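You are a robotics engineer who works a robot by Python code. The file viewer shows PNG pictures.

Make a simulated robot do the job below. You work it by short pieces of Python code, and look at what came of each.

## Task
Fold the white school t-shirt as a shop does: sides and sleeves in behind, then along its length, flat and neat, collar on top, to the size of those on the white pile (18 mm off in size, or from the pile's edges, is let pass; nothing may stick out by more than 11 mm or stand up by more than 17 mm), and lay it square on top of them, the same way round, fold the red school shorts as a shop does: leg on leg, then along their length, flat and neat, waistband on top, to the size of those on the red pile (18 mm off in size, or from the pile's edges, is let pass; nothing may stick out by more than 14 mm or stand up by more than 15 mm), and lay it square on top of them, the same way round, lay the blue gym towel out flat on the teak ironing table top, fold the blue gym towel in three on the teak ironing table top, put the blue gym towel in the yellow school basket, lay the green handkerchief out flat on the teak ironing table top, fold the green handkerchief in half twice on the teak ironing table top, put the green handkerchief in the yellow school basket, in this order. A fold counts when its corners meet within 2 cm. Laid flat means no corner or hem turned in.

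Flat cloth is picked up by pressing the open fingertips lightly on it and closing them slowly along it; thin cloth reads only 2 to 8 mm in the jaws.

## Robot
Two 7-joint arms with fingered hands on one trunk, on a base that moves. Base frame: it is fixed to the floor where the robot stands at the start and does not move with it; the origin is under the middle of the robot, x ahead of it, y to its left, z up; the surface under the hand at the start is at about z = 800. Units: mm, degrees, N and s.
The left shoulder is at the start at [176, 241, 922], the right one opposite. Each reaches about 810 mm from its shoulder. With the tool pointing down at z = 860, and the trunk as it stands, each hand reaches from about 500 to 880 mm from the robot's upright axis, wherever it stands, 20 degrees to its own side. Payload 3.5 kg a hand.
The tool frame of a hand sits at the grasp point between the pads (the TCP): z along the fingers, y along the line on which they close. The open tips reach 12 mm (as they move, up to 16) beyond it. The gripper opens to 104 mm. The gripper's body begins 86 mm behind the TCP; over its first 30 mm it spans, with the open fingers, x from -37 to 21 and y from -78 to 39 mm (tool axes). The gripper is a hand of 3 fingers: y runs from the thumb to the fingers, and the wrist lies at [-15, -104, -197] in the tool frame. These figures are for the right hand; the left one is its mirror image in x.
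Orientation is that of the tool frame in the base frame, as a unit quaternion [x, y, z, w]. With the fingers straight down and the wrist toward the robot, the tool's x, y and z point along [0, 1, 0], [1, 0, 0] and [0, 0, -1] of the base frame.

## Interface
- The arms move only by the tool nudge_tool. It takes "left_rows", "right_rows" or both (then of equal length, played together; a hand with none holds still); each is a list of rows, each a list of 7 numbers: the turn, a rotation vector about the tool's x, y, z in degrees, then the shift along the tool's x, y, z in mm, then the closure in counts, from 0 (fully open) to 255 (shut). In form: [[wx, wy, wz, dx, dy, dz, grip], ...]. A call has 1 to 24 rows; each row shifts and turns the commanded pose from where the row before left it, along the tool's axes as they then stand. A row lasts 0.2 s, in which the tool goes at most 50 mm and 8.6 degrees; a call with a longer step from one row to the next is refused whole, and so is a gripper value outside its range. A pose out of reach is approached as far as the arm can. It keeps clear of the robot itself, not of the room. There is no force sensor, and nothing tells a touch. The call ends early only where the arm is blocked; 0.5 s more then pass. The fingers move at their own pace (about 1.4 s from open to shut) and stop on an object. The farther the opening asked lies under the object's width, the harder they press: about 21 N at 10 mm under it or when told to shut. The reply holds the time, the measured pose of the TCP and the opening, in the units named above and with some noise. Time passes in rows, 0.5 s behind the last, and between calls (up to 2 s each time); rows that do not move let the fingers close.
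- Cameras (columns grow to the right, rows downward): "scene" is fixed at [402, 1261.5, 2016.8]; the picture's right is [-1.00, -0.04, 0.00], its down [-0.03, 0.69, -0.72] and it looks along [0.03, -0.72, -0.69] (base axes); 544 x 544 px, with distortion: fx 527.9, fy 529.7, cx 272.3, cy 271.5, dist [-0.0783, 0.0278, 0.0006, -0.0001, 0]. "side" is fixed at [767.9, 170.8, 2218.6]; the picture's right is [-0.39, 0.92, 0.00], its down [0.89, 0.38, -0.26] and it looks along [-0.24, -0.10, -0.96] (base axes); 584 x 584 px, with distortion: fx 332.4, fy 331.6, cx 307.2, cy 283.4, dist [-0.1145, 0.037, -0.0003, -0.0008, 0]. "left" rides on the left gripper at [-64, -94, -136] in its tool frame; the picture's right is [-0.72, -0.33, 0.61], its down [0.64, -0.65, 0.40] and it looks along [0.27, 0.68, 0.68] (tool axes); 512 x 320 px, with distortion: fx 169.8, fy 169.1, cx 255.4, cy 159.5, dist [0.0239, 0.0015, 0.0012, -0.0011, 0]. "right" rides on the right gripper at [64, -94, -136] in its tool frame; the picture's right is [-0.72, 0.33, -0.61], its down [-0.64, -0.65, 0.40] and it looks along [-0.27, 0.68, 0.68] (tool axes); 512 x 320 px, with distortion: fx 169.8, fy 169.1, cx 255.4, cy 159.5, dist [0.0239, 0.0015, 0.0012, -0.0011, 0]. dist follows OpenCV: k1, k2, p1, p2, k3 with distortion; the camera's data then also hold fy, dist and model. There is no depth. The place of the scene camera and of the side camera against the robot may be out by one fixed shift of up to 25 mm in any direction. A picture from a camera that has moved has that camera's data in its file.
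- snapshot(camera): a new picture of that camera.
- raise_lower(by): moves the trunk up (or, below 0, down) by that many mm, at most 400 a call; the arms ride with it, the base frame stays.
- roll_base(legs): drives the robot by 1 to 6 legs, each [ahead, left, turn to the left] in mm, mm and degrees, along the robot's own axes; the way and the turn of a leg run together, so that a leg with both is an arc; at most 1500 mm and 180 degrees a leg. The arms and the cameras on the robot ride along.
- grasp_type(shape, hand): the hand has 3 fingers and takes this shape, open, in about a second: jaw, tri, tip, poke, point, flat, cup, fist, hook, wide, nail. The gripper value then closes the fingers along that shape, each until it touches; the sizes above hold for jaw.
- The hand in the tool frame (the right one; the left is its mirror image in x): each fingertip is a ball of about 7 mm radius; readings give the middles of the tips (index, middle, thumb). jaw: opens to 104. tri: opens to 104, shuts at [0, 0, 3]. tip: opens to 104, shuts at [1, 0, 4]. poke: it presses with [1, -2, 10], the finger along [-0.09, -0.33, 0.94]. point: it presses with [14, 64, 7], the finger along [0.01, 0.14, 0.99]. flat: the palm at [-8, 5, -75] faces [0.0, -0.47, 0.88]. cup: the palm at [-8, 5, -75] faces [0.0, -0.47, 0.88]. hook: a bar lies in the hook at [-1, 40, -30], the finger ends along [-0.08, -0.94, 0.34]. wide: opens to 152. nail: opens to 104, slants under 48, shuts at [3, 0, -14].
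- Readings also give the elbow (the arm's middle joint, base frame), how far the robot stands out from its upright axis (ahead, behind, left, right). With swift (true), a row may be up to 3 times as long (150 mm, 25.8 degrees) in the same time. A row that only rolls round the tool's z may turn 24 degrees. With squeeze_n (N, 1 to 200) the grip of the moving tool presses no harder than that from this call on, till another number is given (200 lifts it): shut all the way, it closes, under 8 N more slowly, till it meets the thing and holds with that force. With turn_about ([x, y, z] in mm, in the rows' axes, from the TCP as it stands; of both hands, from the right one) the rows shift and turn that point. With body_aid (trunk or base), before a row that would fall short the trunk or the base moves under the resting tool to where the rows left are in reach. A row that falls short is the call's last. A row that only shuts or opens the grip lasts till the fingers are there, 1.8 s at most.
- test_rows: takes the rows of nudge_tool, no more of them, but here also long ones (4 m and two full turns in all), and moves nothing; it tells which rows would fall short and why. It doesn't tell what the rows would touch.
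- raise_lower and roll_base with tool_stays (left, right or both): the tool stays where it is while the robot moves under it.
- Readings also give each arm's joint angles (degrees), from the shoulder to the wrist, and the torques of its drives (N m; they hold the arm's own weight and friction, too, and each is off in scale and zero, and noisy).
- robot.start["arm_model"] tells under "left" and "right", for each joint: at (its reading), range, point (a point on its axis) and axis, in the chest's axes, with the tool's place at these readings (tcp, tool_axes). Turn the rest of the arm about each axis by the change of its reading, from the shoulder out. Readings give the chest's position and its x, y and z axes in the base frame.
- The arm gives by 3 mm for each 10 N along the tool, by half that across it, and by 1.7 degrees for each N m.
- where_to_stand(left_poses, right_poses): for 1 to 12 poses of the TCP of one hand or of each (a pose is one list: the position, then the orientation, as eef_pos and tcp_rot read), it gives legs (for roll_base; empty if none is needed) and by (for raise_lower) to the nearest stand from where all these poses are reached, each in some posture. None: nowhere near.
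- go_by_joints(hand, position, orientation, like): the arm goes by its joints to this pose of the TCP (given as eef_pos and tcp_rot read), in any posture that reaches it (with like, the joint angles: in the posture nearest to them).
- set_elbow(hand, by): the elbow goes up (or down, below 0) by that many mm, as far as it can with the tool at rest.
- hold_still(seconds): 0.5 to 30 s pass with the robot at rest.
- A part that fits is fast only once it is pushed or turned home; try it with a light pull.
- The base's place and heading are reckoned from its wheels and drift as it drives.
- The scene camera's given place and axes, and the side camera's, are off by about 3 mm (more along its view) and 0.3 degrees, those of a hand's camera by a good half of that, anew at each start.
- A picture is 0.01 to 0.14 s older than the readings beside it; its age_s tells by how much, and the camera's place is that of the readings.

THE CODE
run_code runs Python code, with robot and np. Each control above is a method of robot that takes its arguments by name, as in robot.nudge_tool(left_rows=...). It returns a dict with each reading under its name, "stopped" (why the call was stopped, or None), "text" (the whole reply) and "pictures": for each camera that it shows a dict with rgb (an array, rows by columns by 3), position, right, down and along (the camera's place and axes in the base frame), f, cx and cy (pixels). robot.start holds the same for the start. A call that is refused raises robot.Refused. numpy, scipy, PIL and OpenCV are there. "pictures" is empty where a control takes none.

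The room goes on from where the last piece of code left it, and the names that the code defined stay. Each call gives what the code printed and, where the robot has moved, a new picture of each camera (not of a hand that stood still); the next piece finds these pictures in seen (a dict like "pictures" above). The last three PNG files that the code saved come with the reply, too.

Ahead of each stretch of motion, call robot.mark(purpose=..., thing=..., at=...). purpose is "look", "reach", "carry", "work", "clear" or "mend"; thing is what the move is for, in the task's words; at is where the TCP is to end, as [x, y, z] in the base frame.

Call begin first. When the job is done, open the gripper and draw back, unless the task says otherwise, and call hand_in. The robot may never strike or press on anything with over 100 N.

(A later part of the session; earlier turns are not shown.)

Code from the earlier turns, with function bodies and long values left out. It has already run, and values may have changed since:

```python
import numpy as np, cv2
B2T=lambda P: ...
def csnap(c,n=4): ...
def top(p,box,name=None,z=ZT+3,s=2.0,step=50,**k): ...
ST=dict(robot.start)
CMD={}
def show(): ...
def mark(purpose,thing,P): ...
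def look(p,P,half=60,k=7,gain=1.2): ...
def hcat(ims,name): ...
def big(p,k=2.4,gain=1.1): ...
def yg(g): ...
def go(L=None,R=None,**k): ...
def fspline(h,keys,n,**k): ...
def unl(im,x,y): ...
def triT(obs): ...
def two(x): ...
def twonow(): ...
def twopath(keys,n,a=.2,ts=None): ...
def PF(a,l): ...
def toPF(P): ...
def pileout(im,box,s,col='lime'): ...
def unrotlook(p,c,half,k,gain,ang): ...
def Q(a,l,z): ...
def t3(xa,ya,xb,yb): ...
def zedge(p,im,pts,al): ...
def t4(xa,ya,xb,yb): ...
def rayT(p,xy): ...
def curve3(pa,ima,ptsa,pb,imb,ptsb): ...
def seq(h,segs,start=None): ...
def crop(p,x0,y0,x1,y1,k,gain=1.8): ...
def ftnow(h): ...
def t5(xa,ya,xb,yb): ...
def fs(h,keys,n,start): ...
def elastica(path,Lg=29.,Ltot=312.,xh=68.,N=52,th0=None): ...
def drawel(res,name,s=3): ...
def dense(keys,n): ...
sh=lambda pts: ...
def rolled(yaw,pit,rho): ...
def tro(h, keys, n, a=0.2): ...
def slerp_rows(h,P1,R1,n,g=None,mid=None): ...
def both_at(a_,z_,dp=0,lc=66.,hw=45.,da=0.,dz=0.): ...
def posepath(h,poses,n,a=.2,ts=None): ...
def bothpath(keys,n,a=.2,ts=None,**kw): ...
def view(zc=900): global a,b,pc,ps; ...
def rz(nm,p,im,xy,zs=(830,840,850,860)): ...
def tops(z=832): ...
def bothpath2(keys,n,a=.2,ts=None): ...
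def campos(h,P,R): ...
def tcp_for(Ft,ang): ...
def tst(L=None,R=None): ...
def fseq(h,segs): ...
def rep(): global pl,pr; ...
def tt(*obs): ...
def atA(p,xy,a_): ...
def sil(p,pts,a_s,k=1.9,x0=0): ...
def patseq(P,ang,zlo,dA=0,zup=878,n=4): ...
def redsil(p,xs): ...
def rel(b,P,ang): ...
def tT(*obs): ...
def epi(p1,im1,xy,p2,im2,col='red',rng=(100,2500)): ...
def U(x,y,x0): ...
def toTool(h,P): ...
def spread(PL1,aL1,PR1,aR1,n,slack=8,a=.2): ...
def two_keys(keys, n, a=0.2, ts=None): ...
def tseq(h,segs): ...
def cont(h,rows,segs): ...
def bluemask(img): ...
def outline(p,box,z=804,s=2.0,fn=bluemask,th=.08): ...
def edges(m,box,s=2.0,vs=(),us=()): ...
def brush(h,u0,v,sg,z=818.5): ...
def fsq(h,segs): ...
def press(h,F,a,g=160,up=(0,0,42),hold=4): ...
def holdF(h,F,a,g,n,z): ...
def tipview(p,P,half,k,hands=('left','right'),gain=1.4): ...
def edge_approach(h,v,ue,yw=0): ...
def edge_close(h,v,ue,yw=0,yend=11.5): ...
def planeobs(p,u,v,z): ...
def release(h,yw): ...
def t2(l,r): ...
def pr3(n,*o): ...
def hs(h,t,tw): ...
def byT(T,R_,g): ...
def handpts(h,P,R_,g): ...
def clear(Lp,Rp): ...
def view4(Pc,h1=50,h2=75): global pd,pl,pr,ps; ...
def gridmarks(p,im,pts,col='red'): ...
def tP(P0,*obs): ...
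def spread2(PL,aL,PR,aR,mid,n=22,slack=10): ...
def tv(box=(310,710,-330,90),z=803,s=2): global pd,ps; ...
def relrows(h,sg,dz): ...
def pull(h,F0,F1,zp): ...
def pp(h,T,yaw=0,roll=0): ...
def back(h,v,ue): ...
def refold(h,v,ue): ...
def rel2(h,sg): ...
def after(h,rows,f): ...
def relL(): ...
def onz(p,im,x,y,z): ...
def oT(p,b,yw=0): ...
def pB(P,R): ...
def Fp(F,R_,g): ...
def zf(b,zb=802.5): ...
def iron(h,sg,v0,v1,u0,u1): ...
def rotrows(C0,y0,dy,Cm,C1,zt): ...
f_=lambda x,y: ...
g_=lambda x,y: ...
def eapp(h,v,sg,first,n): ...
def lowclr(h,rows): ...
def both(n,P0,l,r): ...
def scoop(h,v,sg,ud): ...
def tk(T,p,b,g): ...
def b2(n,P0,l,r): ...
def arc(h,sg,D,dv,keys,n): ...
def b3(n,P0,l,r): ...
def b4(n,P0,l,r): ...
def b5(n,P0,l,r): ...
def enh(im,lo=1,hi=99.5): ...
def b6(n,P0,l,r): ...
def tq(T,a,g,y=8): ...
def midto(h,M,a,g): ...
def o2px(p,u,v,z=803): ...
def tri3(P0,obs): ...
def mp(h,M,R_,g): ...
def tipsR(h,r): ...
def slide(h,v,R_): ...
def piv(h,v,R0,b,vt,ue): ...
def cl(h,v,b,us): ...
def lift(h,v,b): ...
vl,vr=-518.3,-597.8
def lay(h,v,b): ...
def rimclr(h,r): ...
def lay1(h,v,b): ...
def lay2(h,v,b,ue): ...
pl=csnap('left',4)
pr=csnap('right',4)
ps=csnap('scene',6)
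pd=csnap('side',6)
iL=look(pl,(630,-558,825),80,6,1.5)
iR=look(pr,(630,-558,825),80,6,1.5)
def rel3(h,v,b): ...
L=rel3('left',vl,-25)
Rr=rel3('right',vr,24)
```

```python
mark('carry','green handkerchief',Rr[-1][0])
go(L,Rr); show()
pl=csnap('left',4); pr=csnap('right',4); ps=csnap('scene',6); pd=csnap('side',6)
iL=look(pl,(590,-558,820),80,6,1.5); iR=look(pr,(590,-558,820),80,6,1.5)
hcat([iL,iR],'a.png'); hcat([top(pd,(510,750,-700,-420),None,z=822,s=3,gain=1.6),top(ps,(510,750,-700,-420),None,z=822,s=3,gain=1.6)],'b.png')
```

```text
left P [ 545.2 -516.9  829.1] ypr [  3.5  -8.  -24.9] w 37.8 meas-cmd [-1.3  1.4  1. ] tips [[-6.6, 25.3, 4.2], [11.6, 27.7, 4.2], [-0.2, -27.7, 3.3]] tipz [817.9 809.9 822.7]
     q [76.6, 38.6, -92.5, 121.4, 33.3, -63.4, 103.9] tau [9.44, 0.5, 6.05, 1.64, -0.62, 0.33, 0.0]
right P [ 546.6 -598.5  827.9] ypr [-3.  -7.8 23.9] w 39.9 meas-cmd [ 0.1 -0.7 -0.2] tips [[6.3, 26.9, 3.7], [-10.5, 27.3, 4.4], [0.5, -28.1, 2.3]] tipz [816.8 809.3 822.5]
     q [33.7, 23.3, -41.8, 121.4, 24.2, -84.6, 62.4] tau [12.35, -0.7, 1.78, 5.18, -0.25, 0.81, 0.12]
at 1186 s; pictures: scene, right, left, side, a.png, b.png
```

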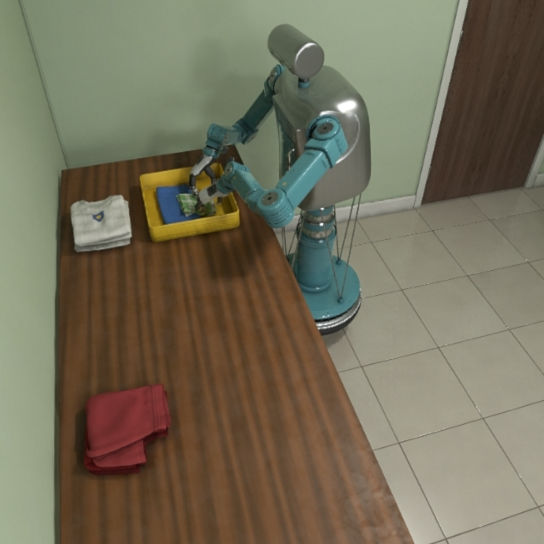

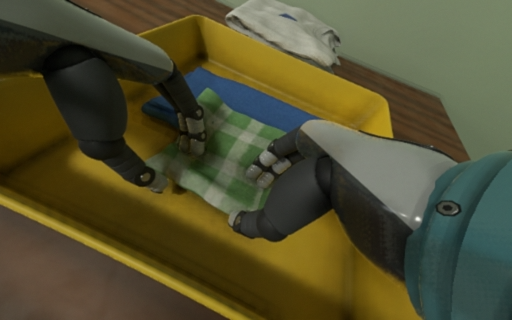

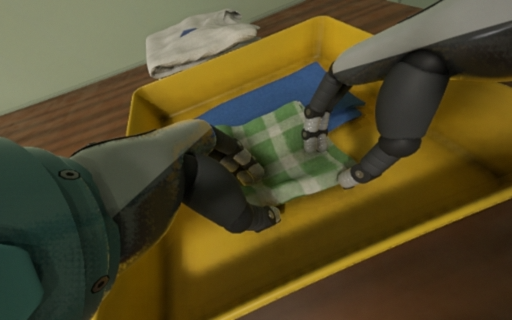

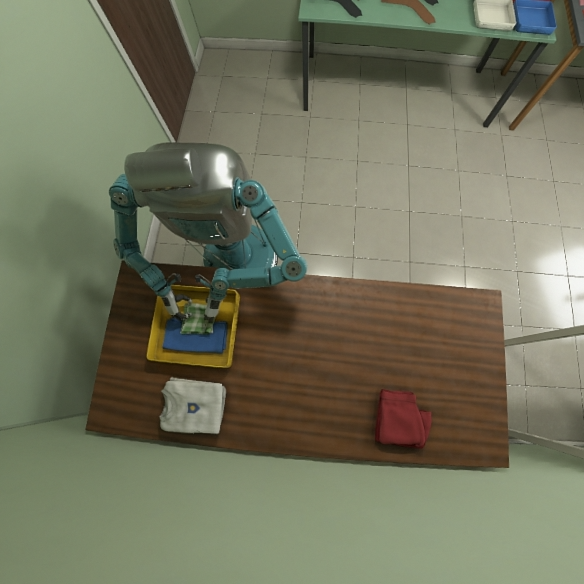

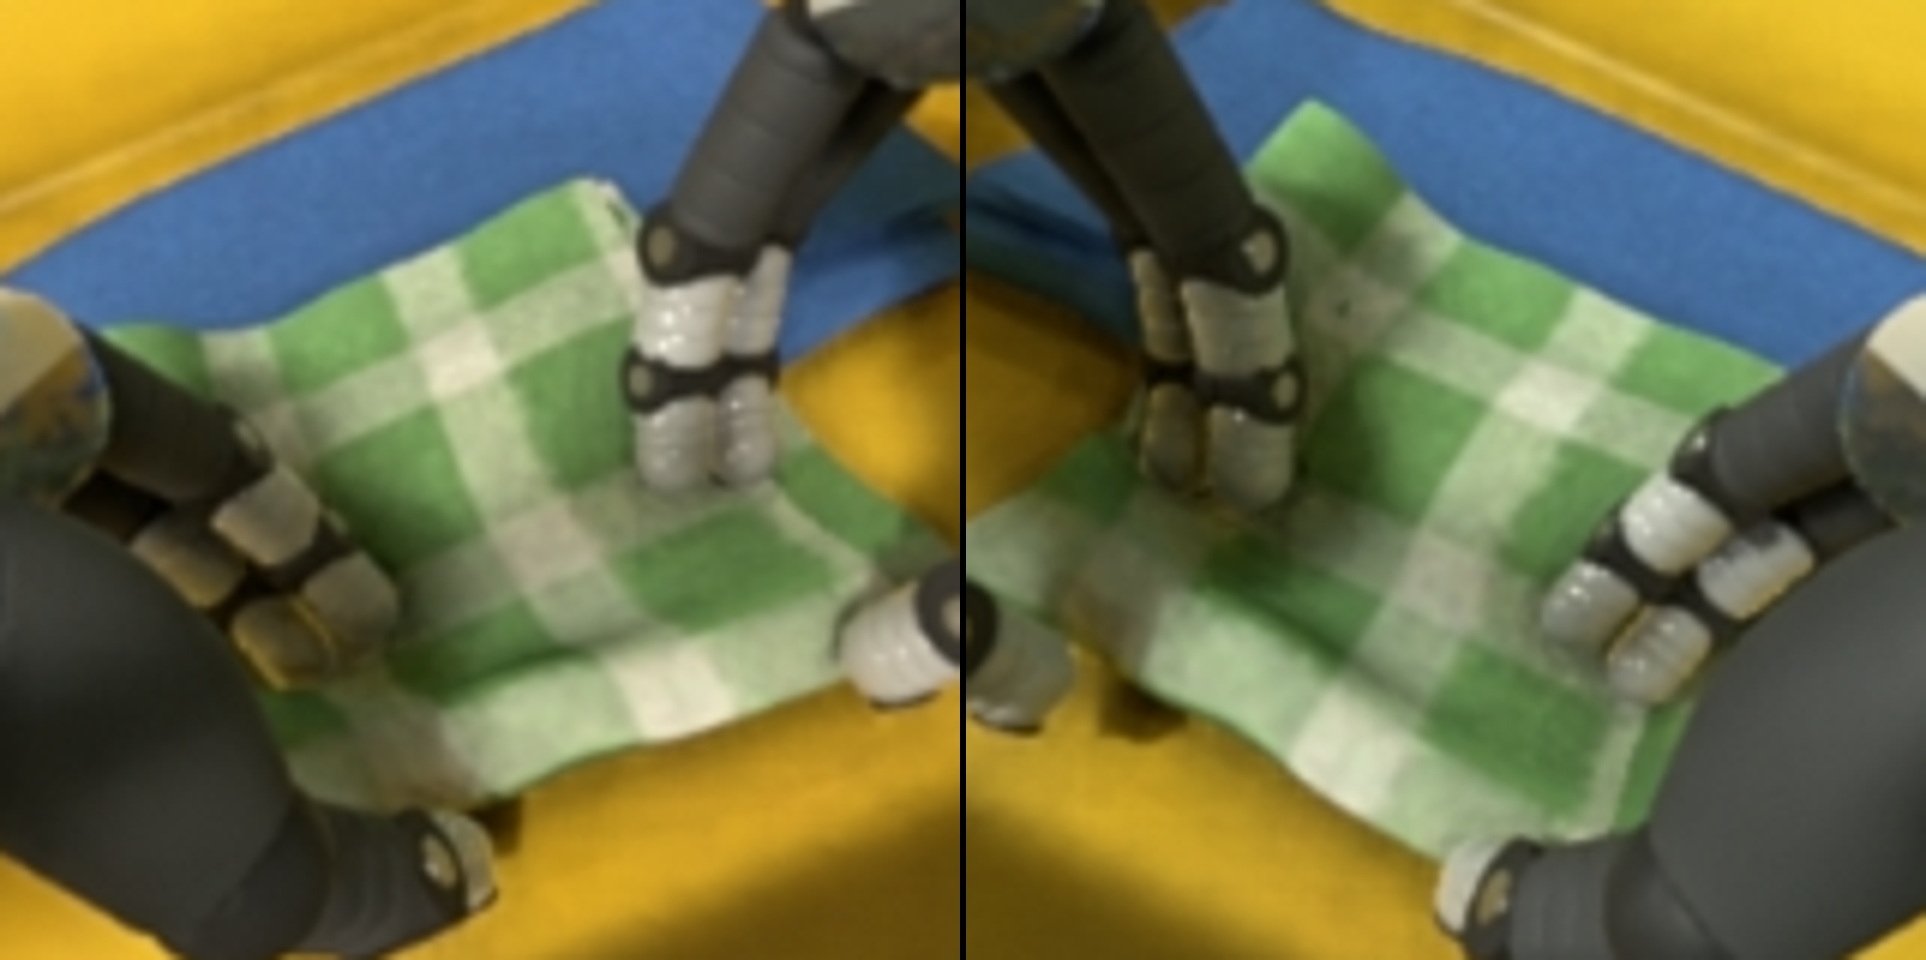

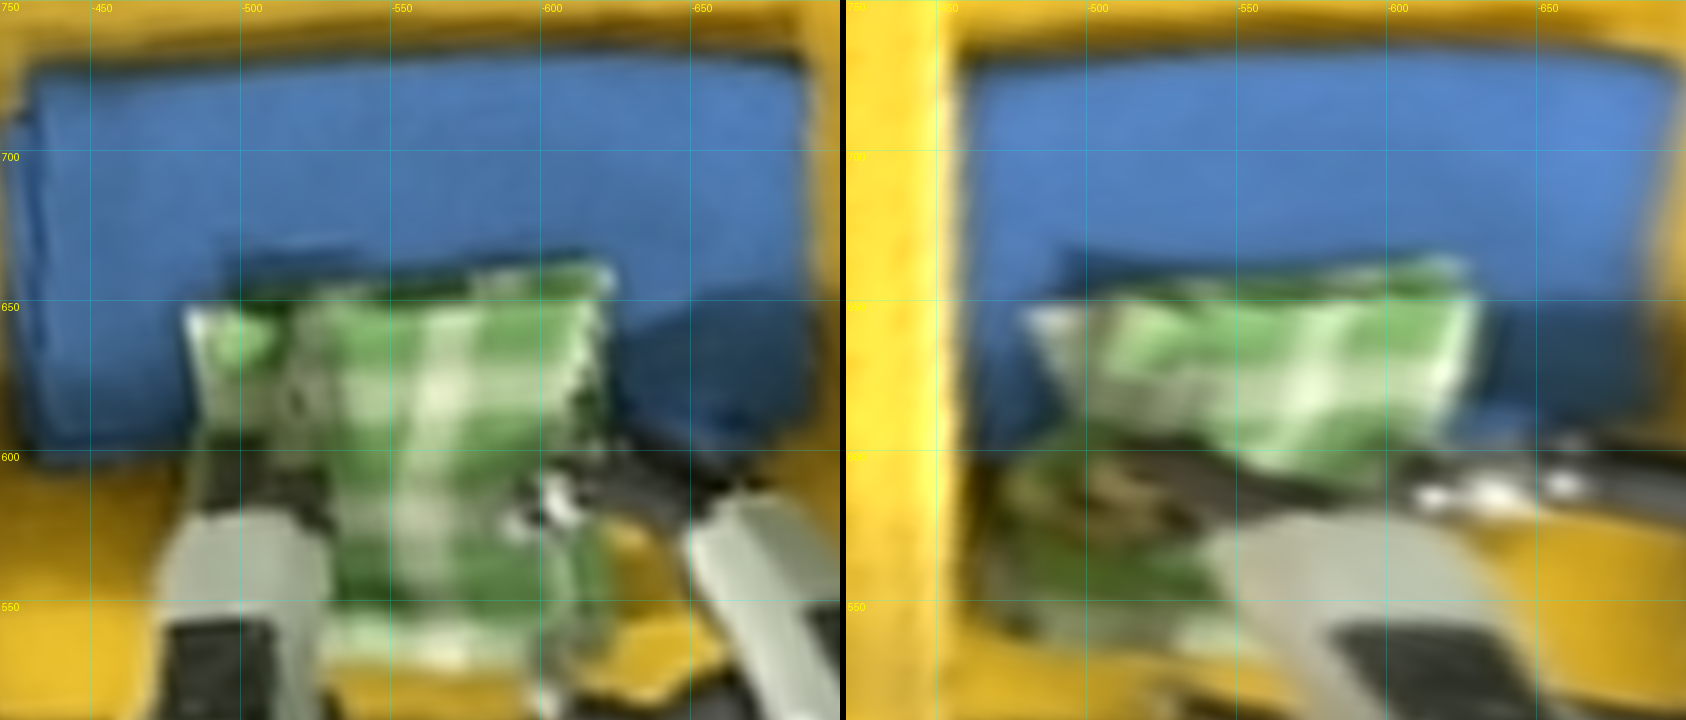

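```python
P,R_=CMD['right']; Rr=posepath('right',[(P+np.array([2,0,20]),R_,160),(np.array([575,-612,885.]),oT(-8,20),140),(np.array([635,-628,915.]),oT(-8,16),110)],9)
P,R_=CMD['left']; L=posepath('left',[(P+np.array([2,0,20]),R_,160),(np.array([575,-508,885.]),oT(-8,-22),140),(np.array([635,-500,915.]),oT(-8,-20),110)],9)
print(tst(L,Rr),min(clear(l,r)[0] for l,r in zip(L,Rr)),[min(rimclr('right',r)) for r in Rr],[min(rimclr('left',r)) for r in L])
mark('clear','green handkerchief',Rr[-1][0])
go(L,Rr); show()
pl=csnap('left',6); pr=csnap('right',6); ps=csnap('scene',6); pd=csnap('side',6)
iL=look(pl,(610,-558,820),60,8,1.6); iR=look(pr,(610,-558,820),60,8,1.6)
hcat([iL,iR],'a.png'); hcat([top(pd,(510,750,-700,-420),None,z=822,s=3,gain=1.6),top(ps,(510,750,-700,-420),None,z=822,s=3,gain=1.6)],'b.png')
```

```text
every row is in reach 32 [17, 28, 41, 57, 73, 88, 87, 86, 85] [17, 27, 40, 57, 73, 84, 86, 87, 87]
left P [ 635.3 -499.5  916.7] ypr [  3.   -8.7 -20.1] w 57.7 meas-cmd [0.3 0.5 1.7] tips [[-5.9, 36.9, 3.9], [11.0, 35.9, 3.8], [0.2, -36.8, 3.1]] tipz [902.9 897.3 912. ]
     q [90.8, 35.1, -86.3, 106.2, 58.1, -65.7, 84.4] tau [11.77, -0.01, 6.58, 0.58, -0.41, 0.36, 0.05]
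right P [ 635.3 -627.3  913.6] ypr [-2.3 -8.2 16. ] w 57.2 meas-cmd [ 0.3  0.7 -1.4] tips [[6.4, 35.5, 4.1], [-11.3, 37.3, 3.6], [-0.4, -36.6, 2.3]] tipz [899.6 894.9 909.3]
     q [55.7, 18.7, -38.3, 105.7, 34.7, -96.4, 54.0] tau [16.56, -0.3, 2.36, 4.14, -0.23, 0.73, 0.1]
at 1189 s; pictures: scene, right, left, side, a.png, b.png
```

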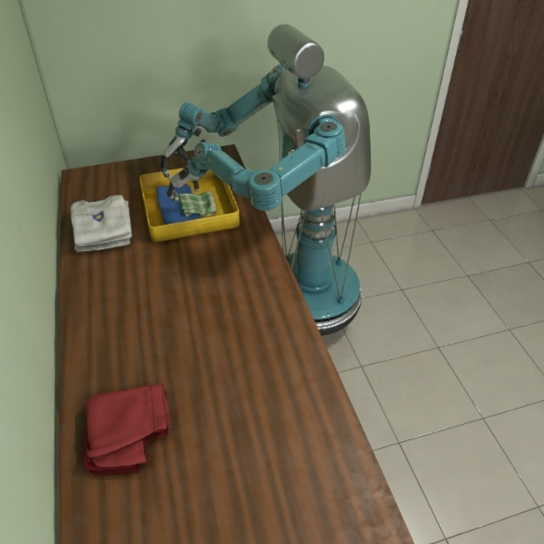

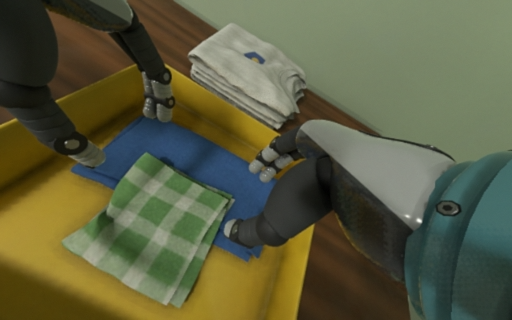

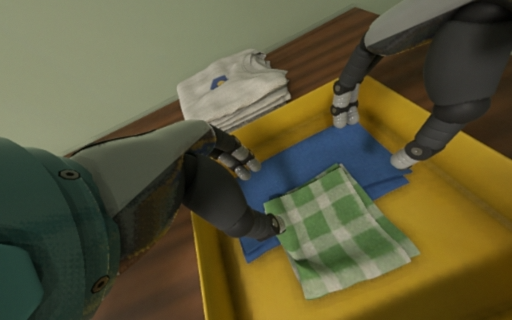

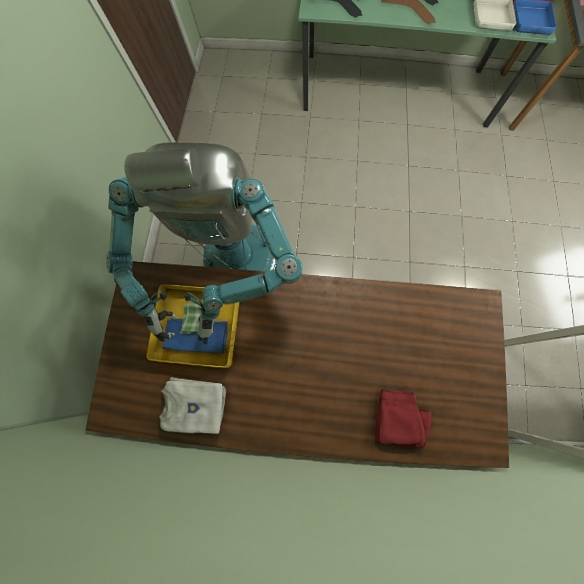

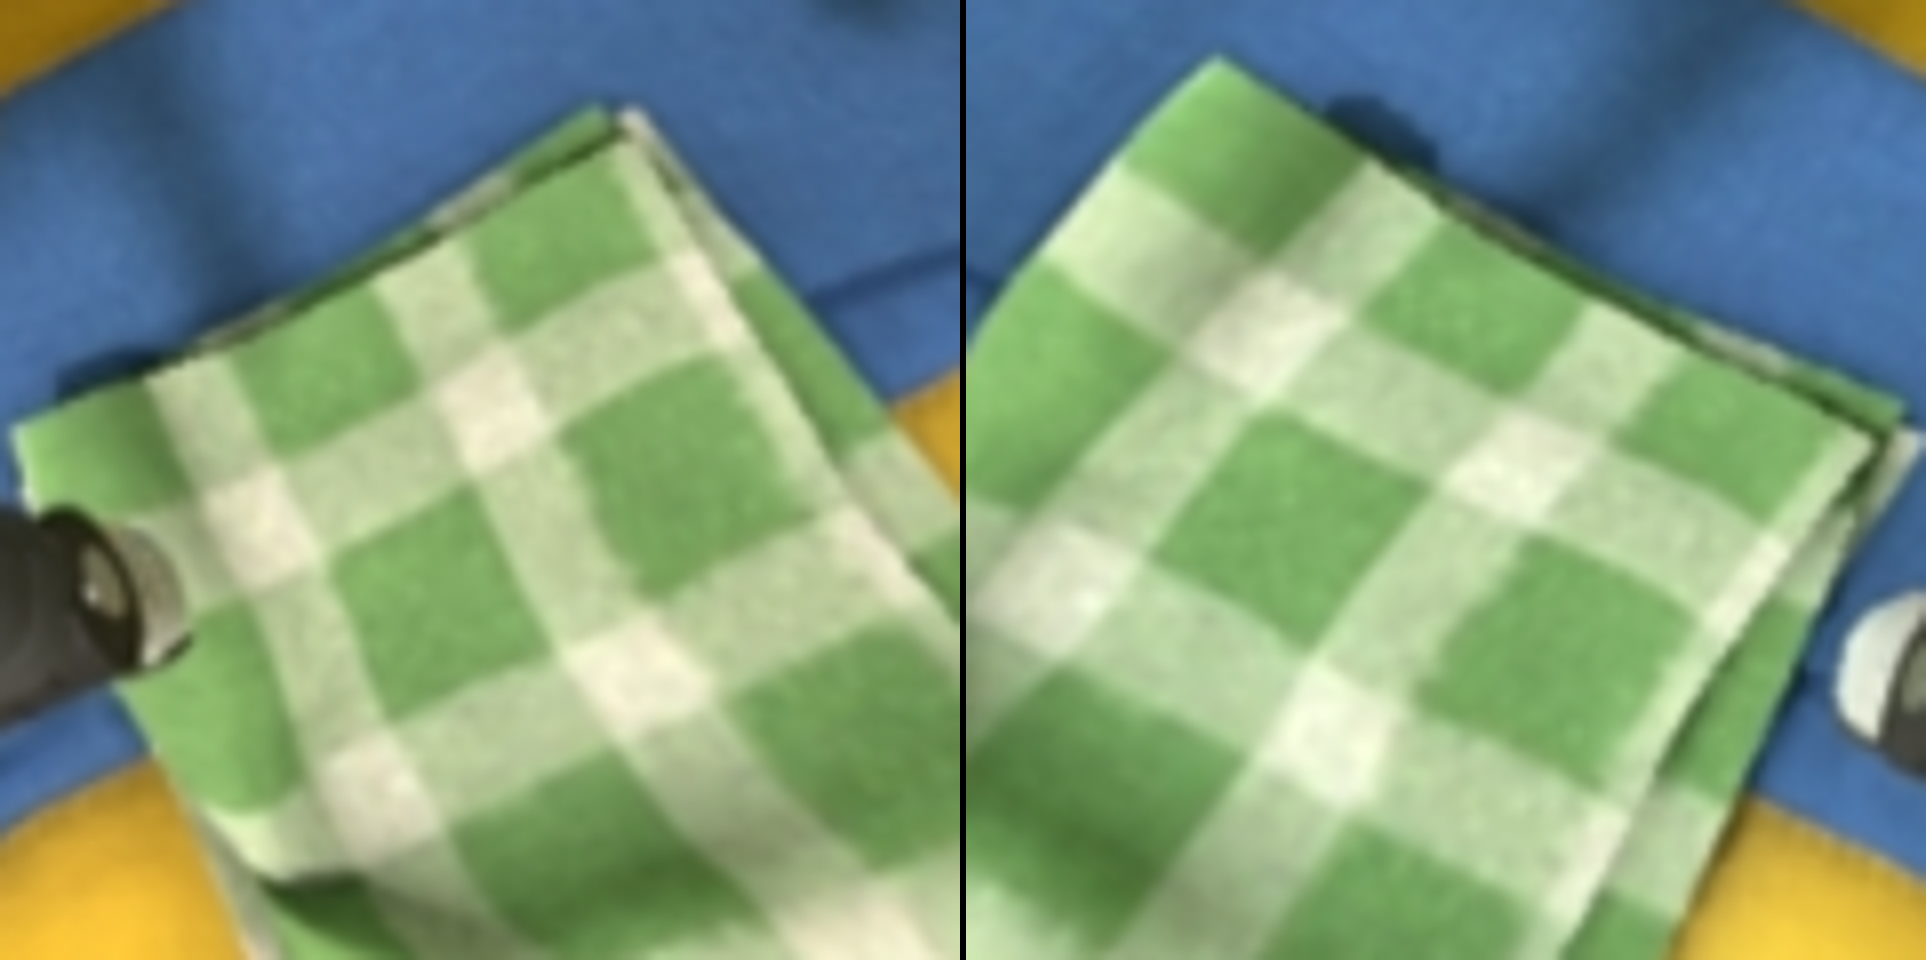

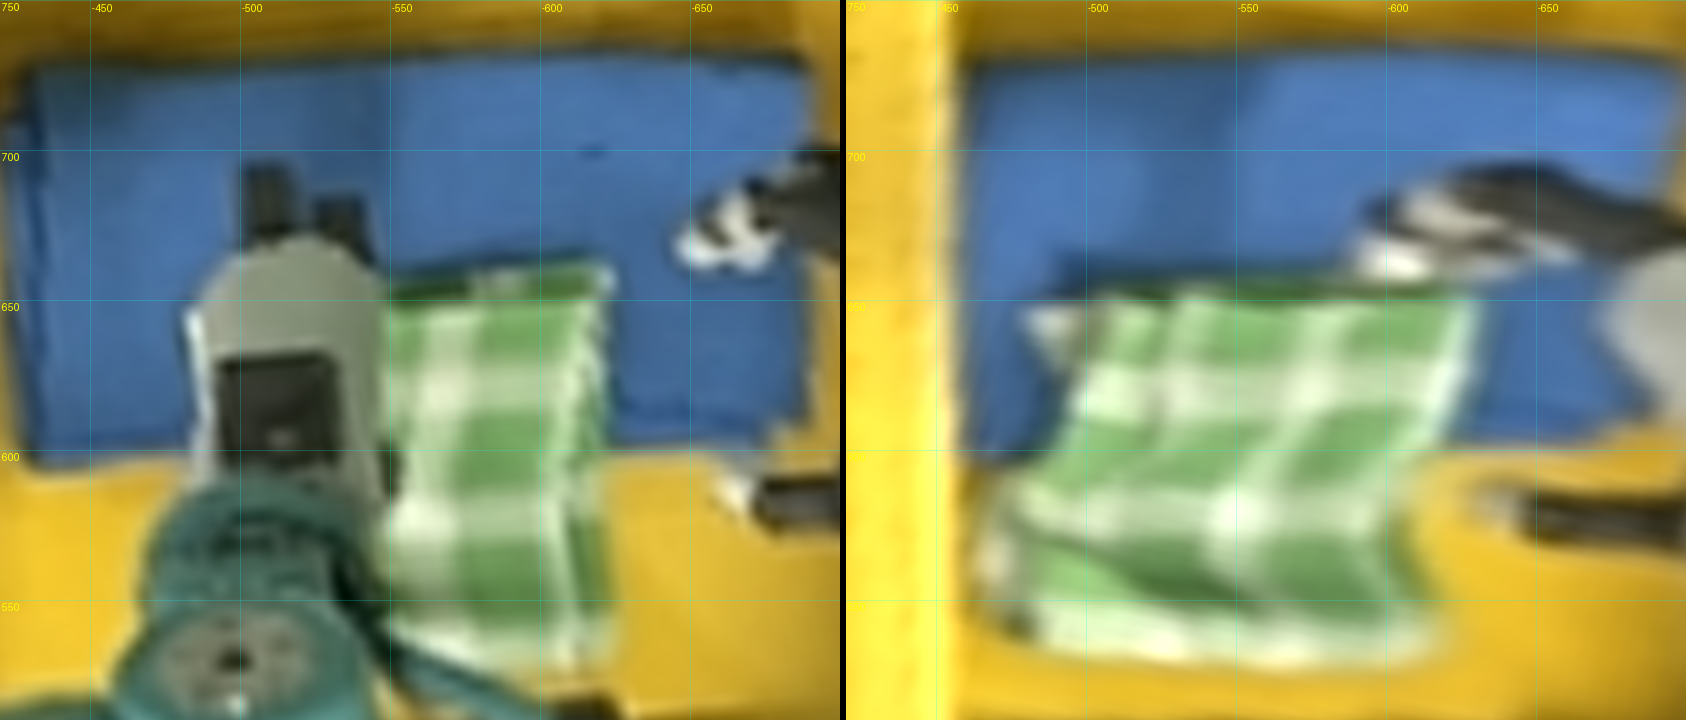

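```python
A=b5('BL',(655,-615,825),(628,135),(1873,436))
B=b5('TL',(660,-615,822),(600,102),(1904,403))
C=b5('BR',(660,-620,820),(636,105),(1924,434))
print([round(np.linalg.norm(x-y),1) for x,y in((A,B),(A,C),(B,C))])
D=b5('top left',(650,-488,838),(14,428),(1220,57))
b5('top edge s1',(650,-510,830),(146,378),(1370,160)); b5('top edge s2',(650,-525,830),(228,348),(1443,208)); b5('top edge s3',(650,-560,830),(375,285),(1597,298))
ps=csnap('scene',12); pd=csnap('side',12)
hcat([look(ps,(600,-540,820),26,18,1.5),look(pd,(620,-520,820),26,18,1.5)],'b.png')
```

```text
BL (array([ 650.4, -615.1,  828.4]), np.float64(0.7))
TL (array([ 660.9, -617.5,  823. ]), np.float64(0.7))
BR (array([ 658.7, -624. ,  819.3]), np.float64(0.6))
[np.float64(12.0), np.float64(15.2), np.float64(7.8)]
top left (array([ 646.6, -490.4,  847.6]), np.float64(0.9))
top edge s1 (array([ 648.3, -514.9,  834.8]), np.float64(1.0))
top edge s2 (array([ 646. , -530.5,  836.7]), np.float64(0.7))
top edge s3 (array([ 646.4, -560. ,  831.4]), np.float64(0.4))
at 1189 s; pictures: b.png
```

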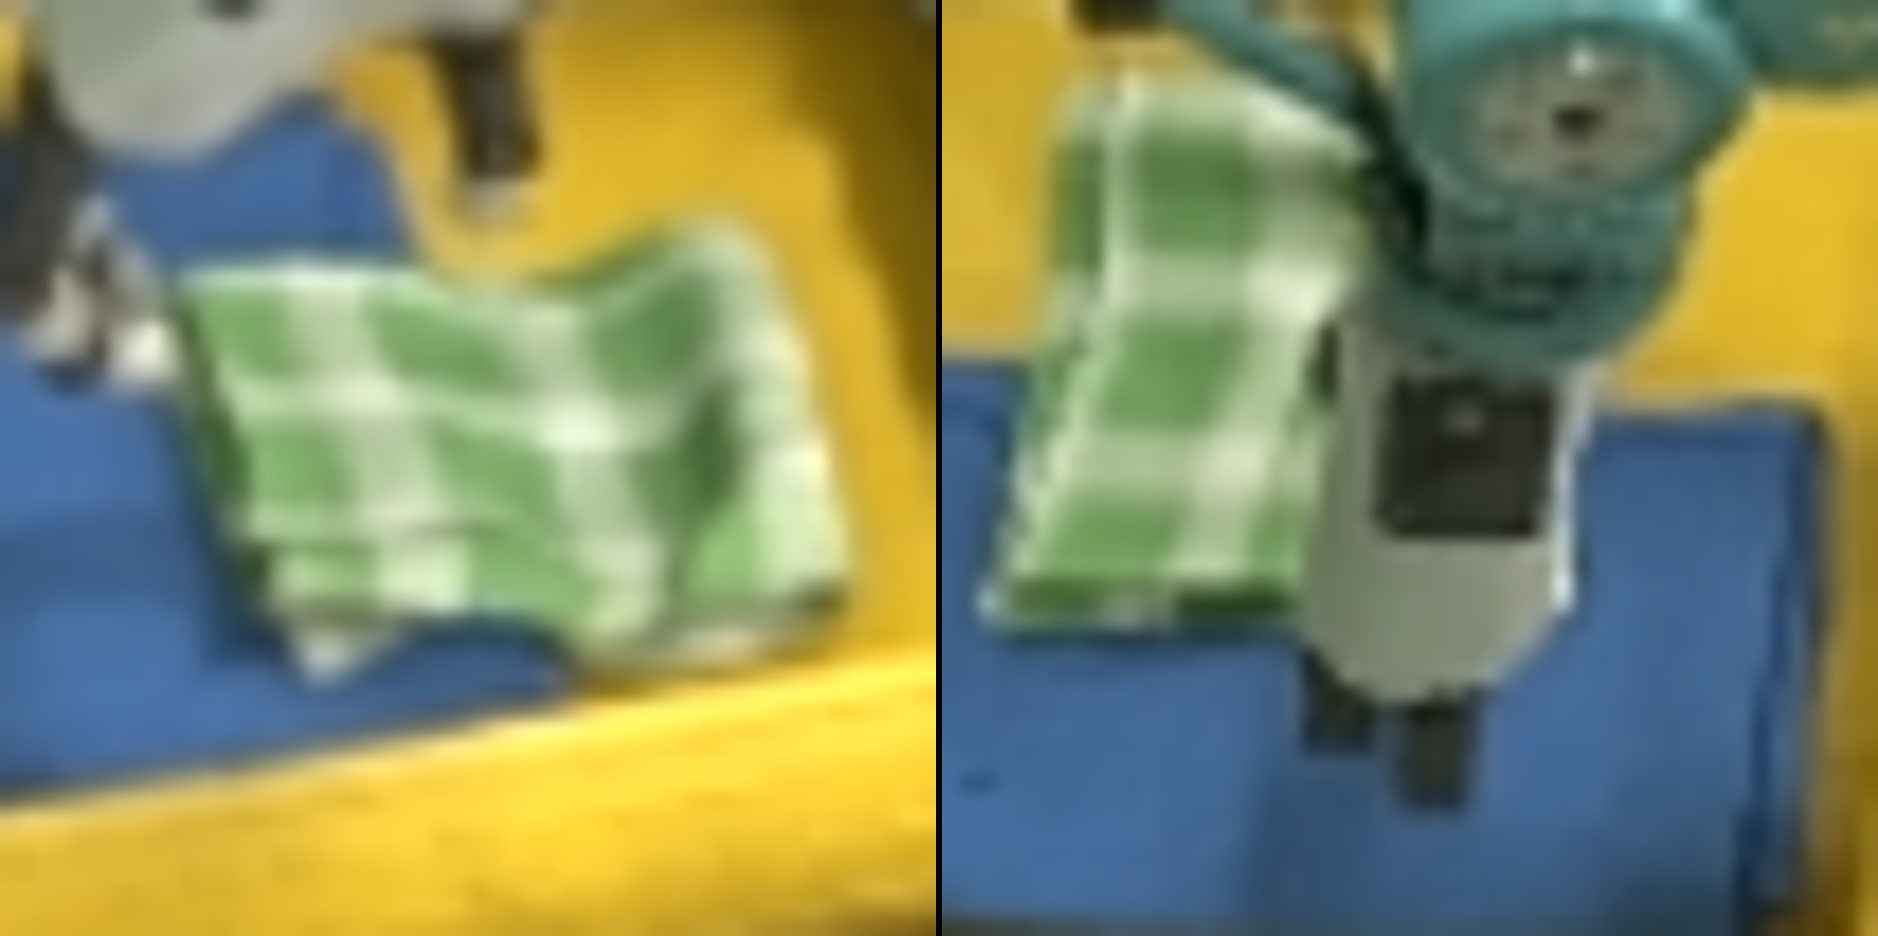

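```python
Rp=oT(-10,-8)
a=posepath('left',[mp('left',(641,-489,866),Rp,150),mp('left',(641,-489,827.5),Rp,150)],8)
a+=[a[-1]]*5
b=after('left',a,lambda:posepath('left',[mp('left',(641,-489,860),Rp,150),(np.array([640,-462,915.]),oT(-8,-18),110)],7))
L=a+b
P,R_=CMD['right']; Rr=posepath('right',[(np.array([635,-660,920.]),oT(-8,18),100)],6); Rr+=[Rr[-1]]*(len(L)-len(Rr))
print(tst(L,Rr),min(clear(l,r)[0] for l,r in zip(L,Rr)),min(min(rimclr('right',r)) for r in Rr),min(min(rimclr('left',r)) for r in L))
print(tipsR('left',a[-1]))
```

```text
every row is in reach 44 59 53
[[641, -506, 830], [640, -489, 827], [583, -500, 840]]
at 1189 s; pictures: scene, side
```

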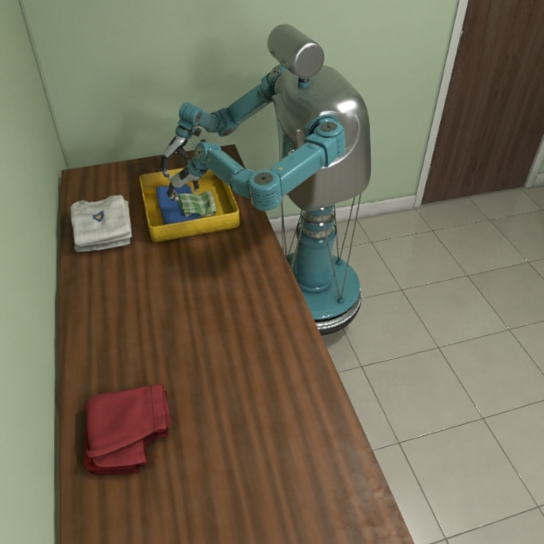

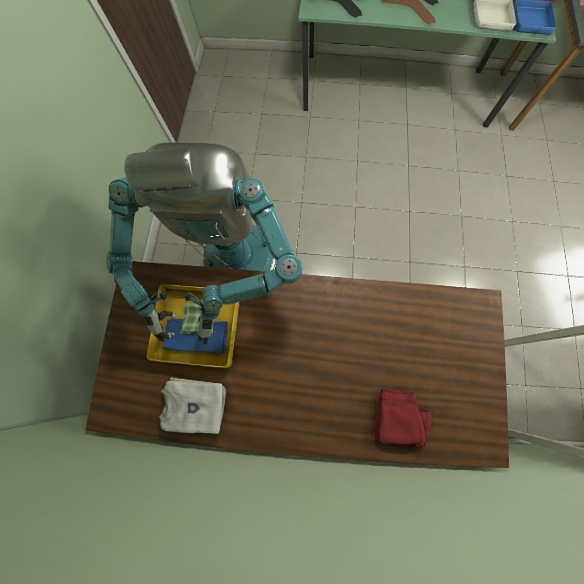

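```python
a=posepath('left',[mp('left',(641,-492,866),Rp,150),mp('left',(641,-492,827.5),Rp,150)],8)
a+=[a[-1]]*5
b=after('left',a,lambda:posepath('left',[mp('left',(641,-492,860),Rp,150),(np.array([640,-462,915.]),oT(-8,-18),110)],7))
L=a+b
mark('work','green handkerchief',a[-1][0])
go(L,Rr); show()
pl=csnap('left',6); pr=csnap('right',6); ps=csnap('scene',10); pd=csnap('side',10)
iL=look(pl,(620,-550,820),60,8,1.6); iR=look(pr,(620,-550,820),60,8,1.6)
hcat([iL,iR],'a.png'); hcat([top(pd,(510,750,-700,-420),None,z=822,s=3,gain=1.6),top(ps,(510,750,-700,-420),None,z=822,s=3,gain=1.6)],'b.png')
```

```text
left P [ 638.9 -461.4  915. ] ypr [  2.5  -8.3 -17.7] w 57.0 meas-cmd [-1.1  0.6 -0. ] tips [[-6.2, 36.0, 4.2], [11.0, 37.7, 4.6], [0.2, -36.8, 3.1]] tipz [901.  895.1 910.1]
     q [91.3, 40.1, -86.6, 107.0, 59.8, -65.2, 79.6] tau [11.37, 0.69, 6.4, 0.48, -0.42, 0.33, 0.01]
right P [ 634.3 -659.6  920.2] ypr [-2.3 -8.2 17.5] w 60.9 meas-cmd [-0.7  0.4  0.2] tips [[5.6, 38.2, 4.4], [-10.1, 37.7, 4.2], [-0.5, -40.1, 2.7]] tipz [905.6 901.1 915.9]
     q [53.6, 23.3, -34.0, 108.0, 38.7, -95.3, 51.5] tau [17.18, 0.07, 2.39, 4.25, -0.18, 0.64, 0.13]
at 1194 s; pictures: scene, right, left, side, a.png, b.png
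```

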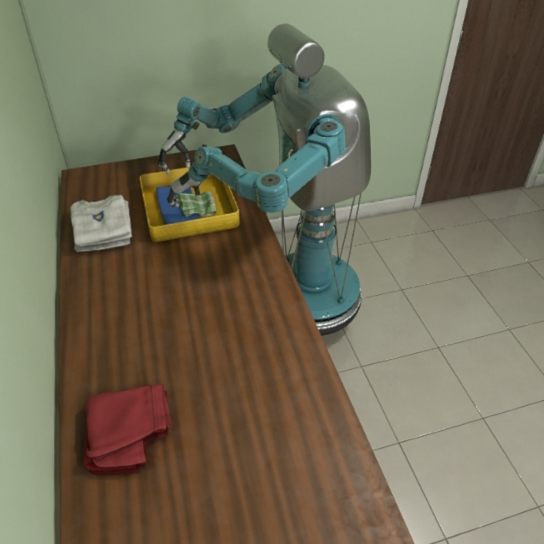

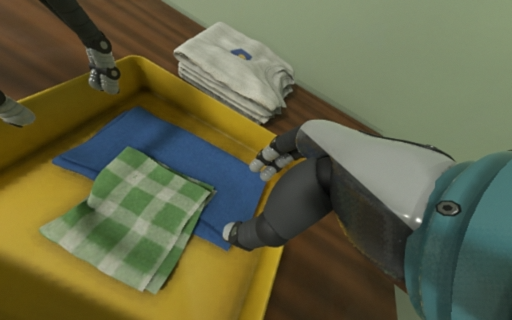

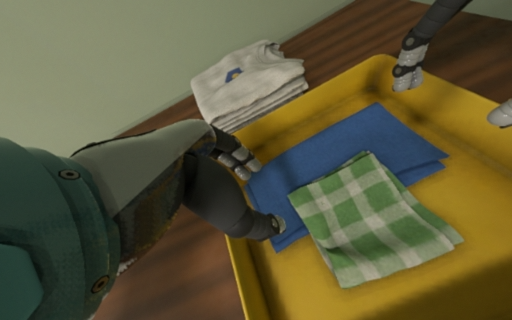

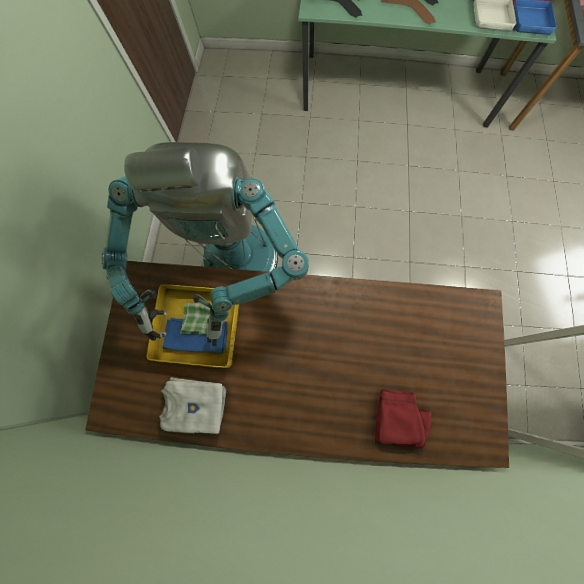

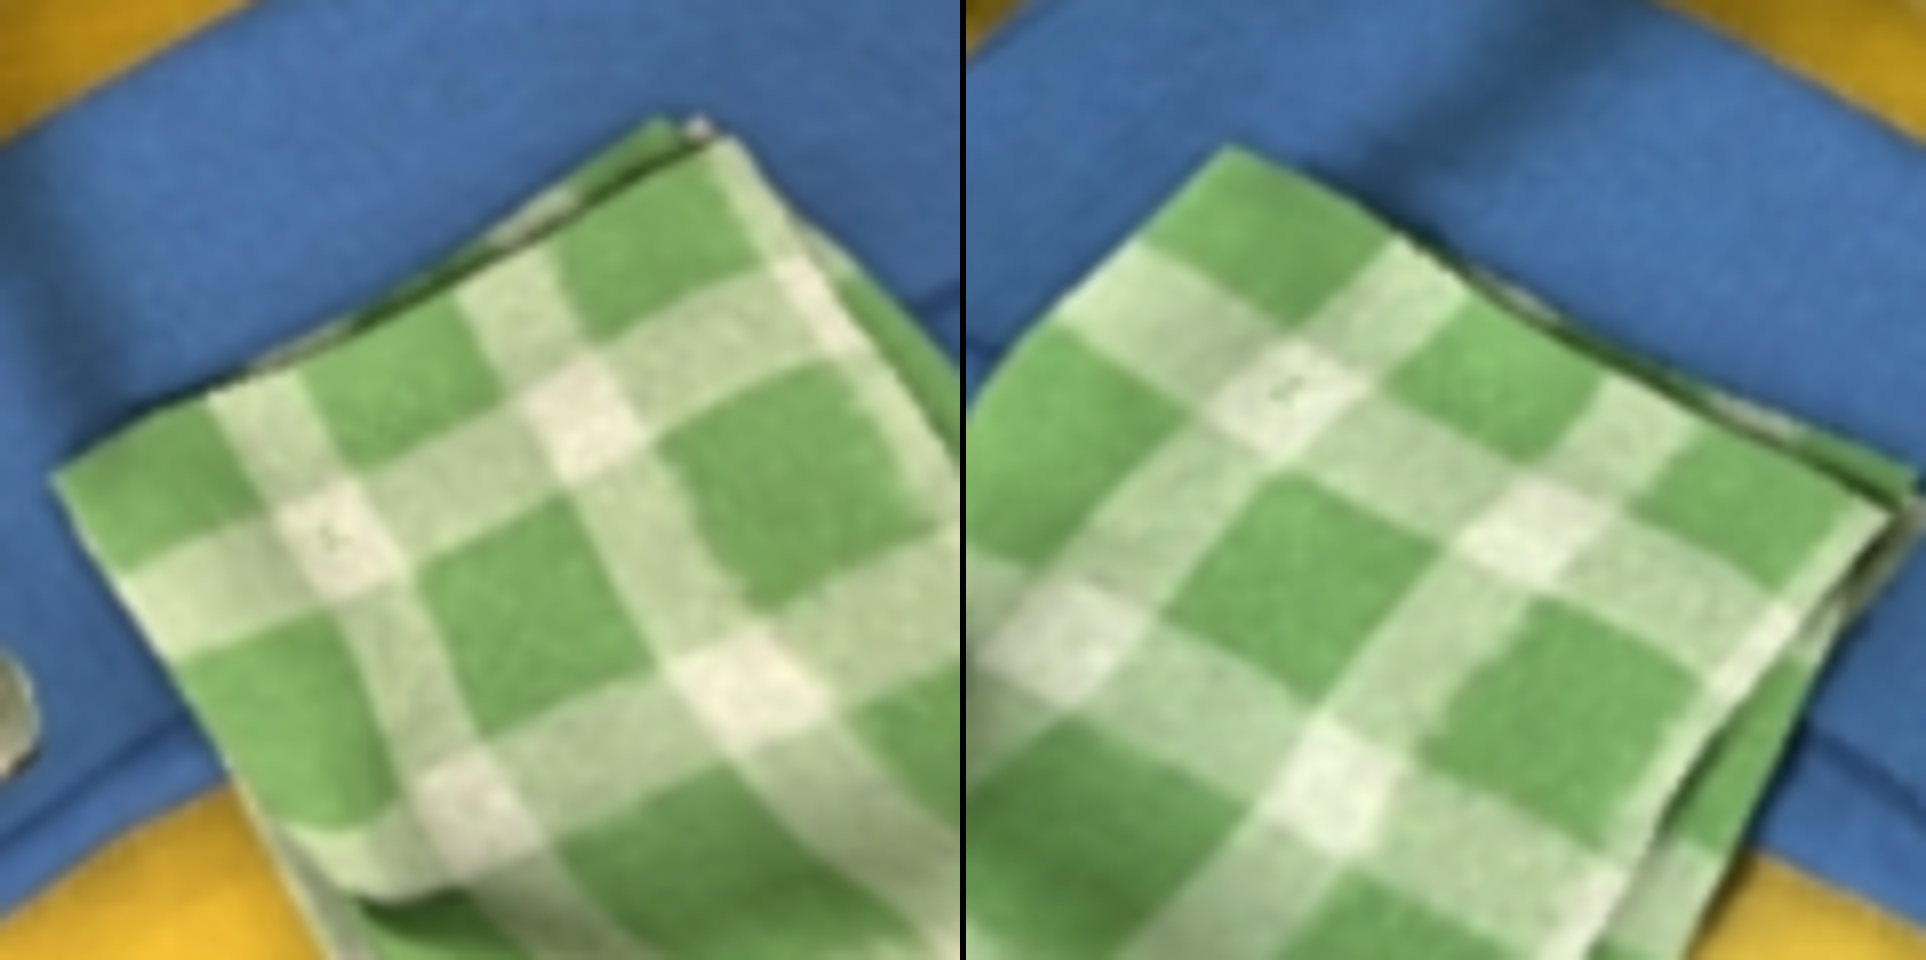

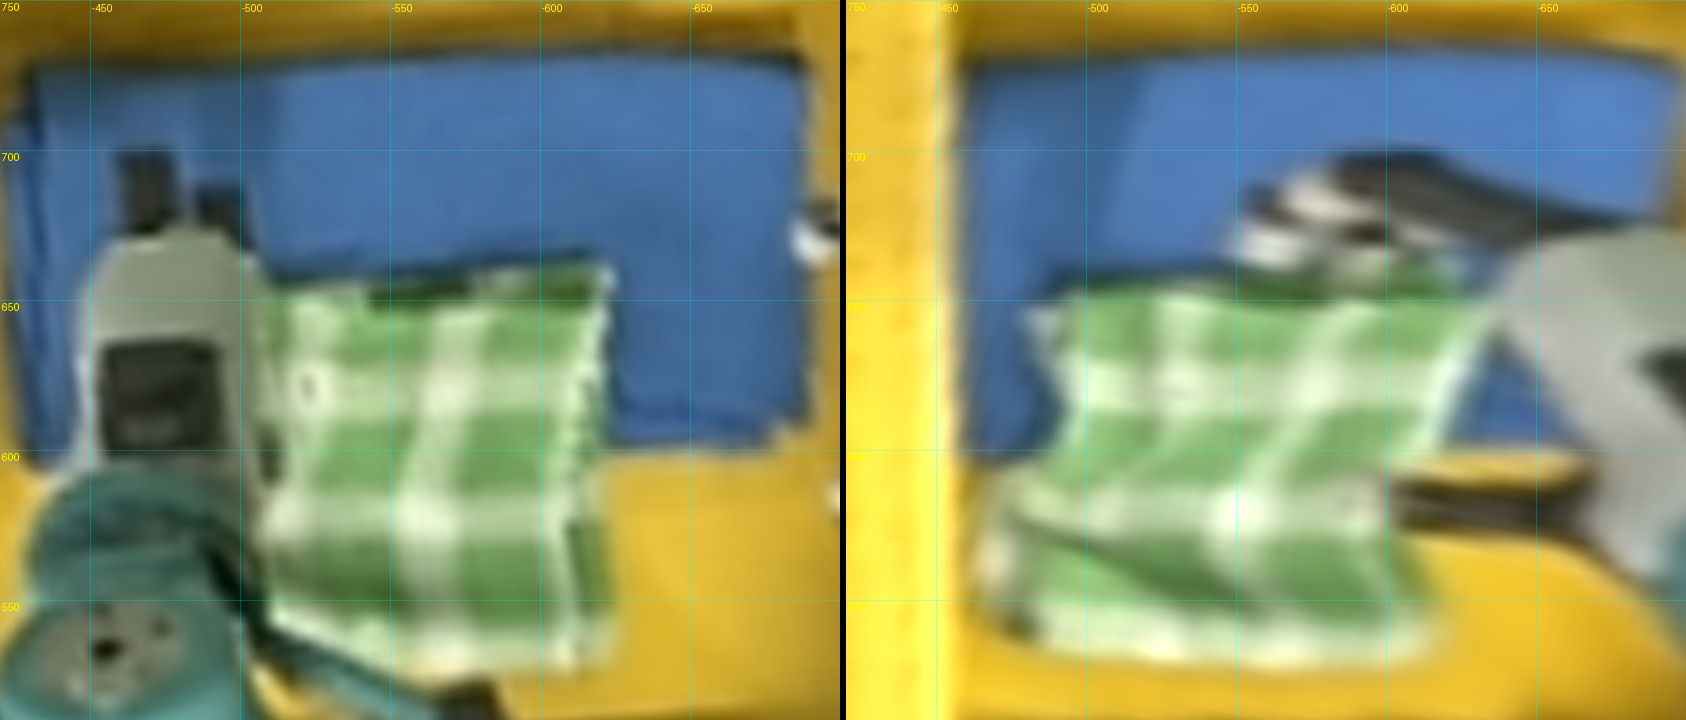

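```python
A=b5('BL',(655,-615,825),(738,133),(1893,515))
B=b5('TL',(660,-615,822),(660,116),(1918,470))
C=b5('BR',(660,-620,820),(702,115),(1938,500))
print([round(np.linalg.norm(x-y),1) for x,y in((A,B),(A,C),(B,C))])
D=b5('top left',(650,-488,838),(52,474),(1230,143))
hcat([look(pl,(950,-520,860),55,8,1.2),look(pr,(950,-520,860),55,8,1.2)],'a.png')
hcat([top(pd,(800,1100,-690,-350),None,z=870,s=2.5,gain=1.1),top(pd,(780,1080,170,490),None,z=840,s=2.5,gain=1.6)],'b.png')
hcat([look(ps,(950,-520,850),45,10,1.1),look(ps,(930,330,830),60,8,1.5)],'c.png')
```

```text
BL (array([ 649.2, -619.1,  831.8]), np.float64(0.5))
TL (array([ 662.8, -617.6,  821.3]), np.float64(0.3))
BR (array([ 659.8, -623.9,  819.9]), np.float64(0.3))
[np.float64(17.2), np.float64(16.6), np.float64(7.1)]
top left (array([ 651.6, -485.3,  834.4]), np.float64(0.7))
at 1194 s; pictures: a.png, b.png, c.png
```

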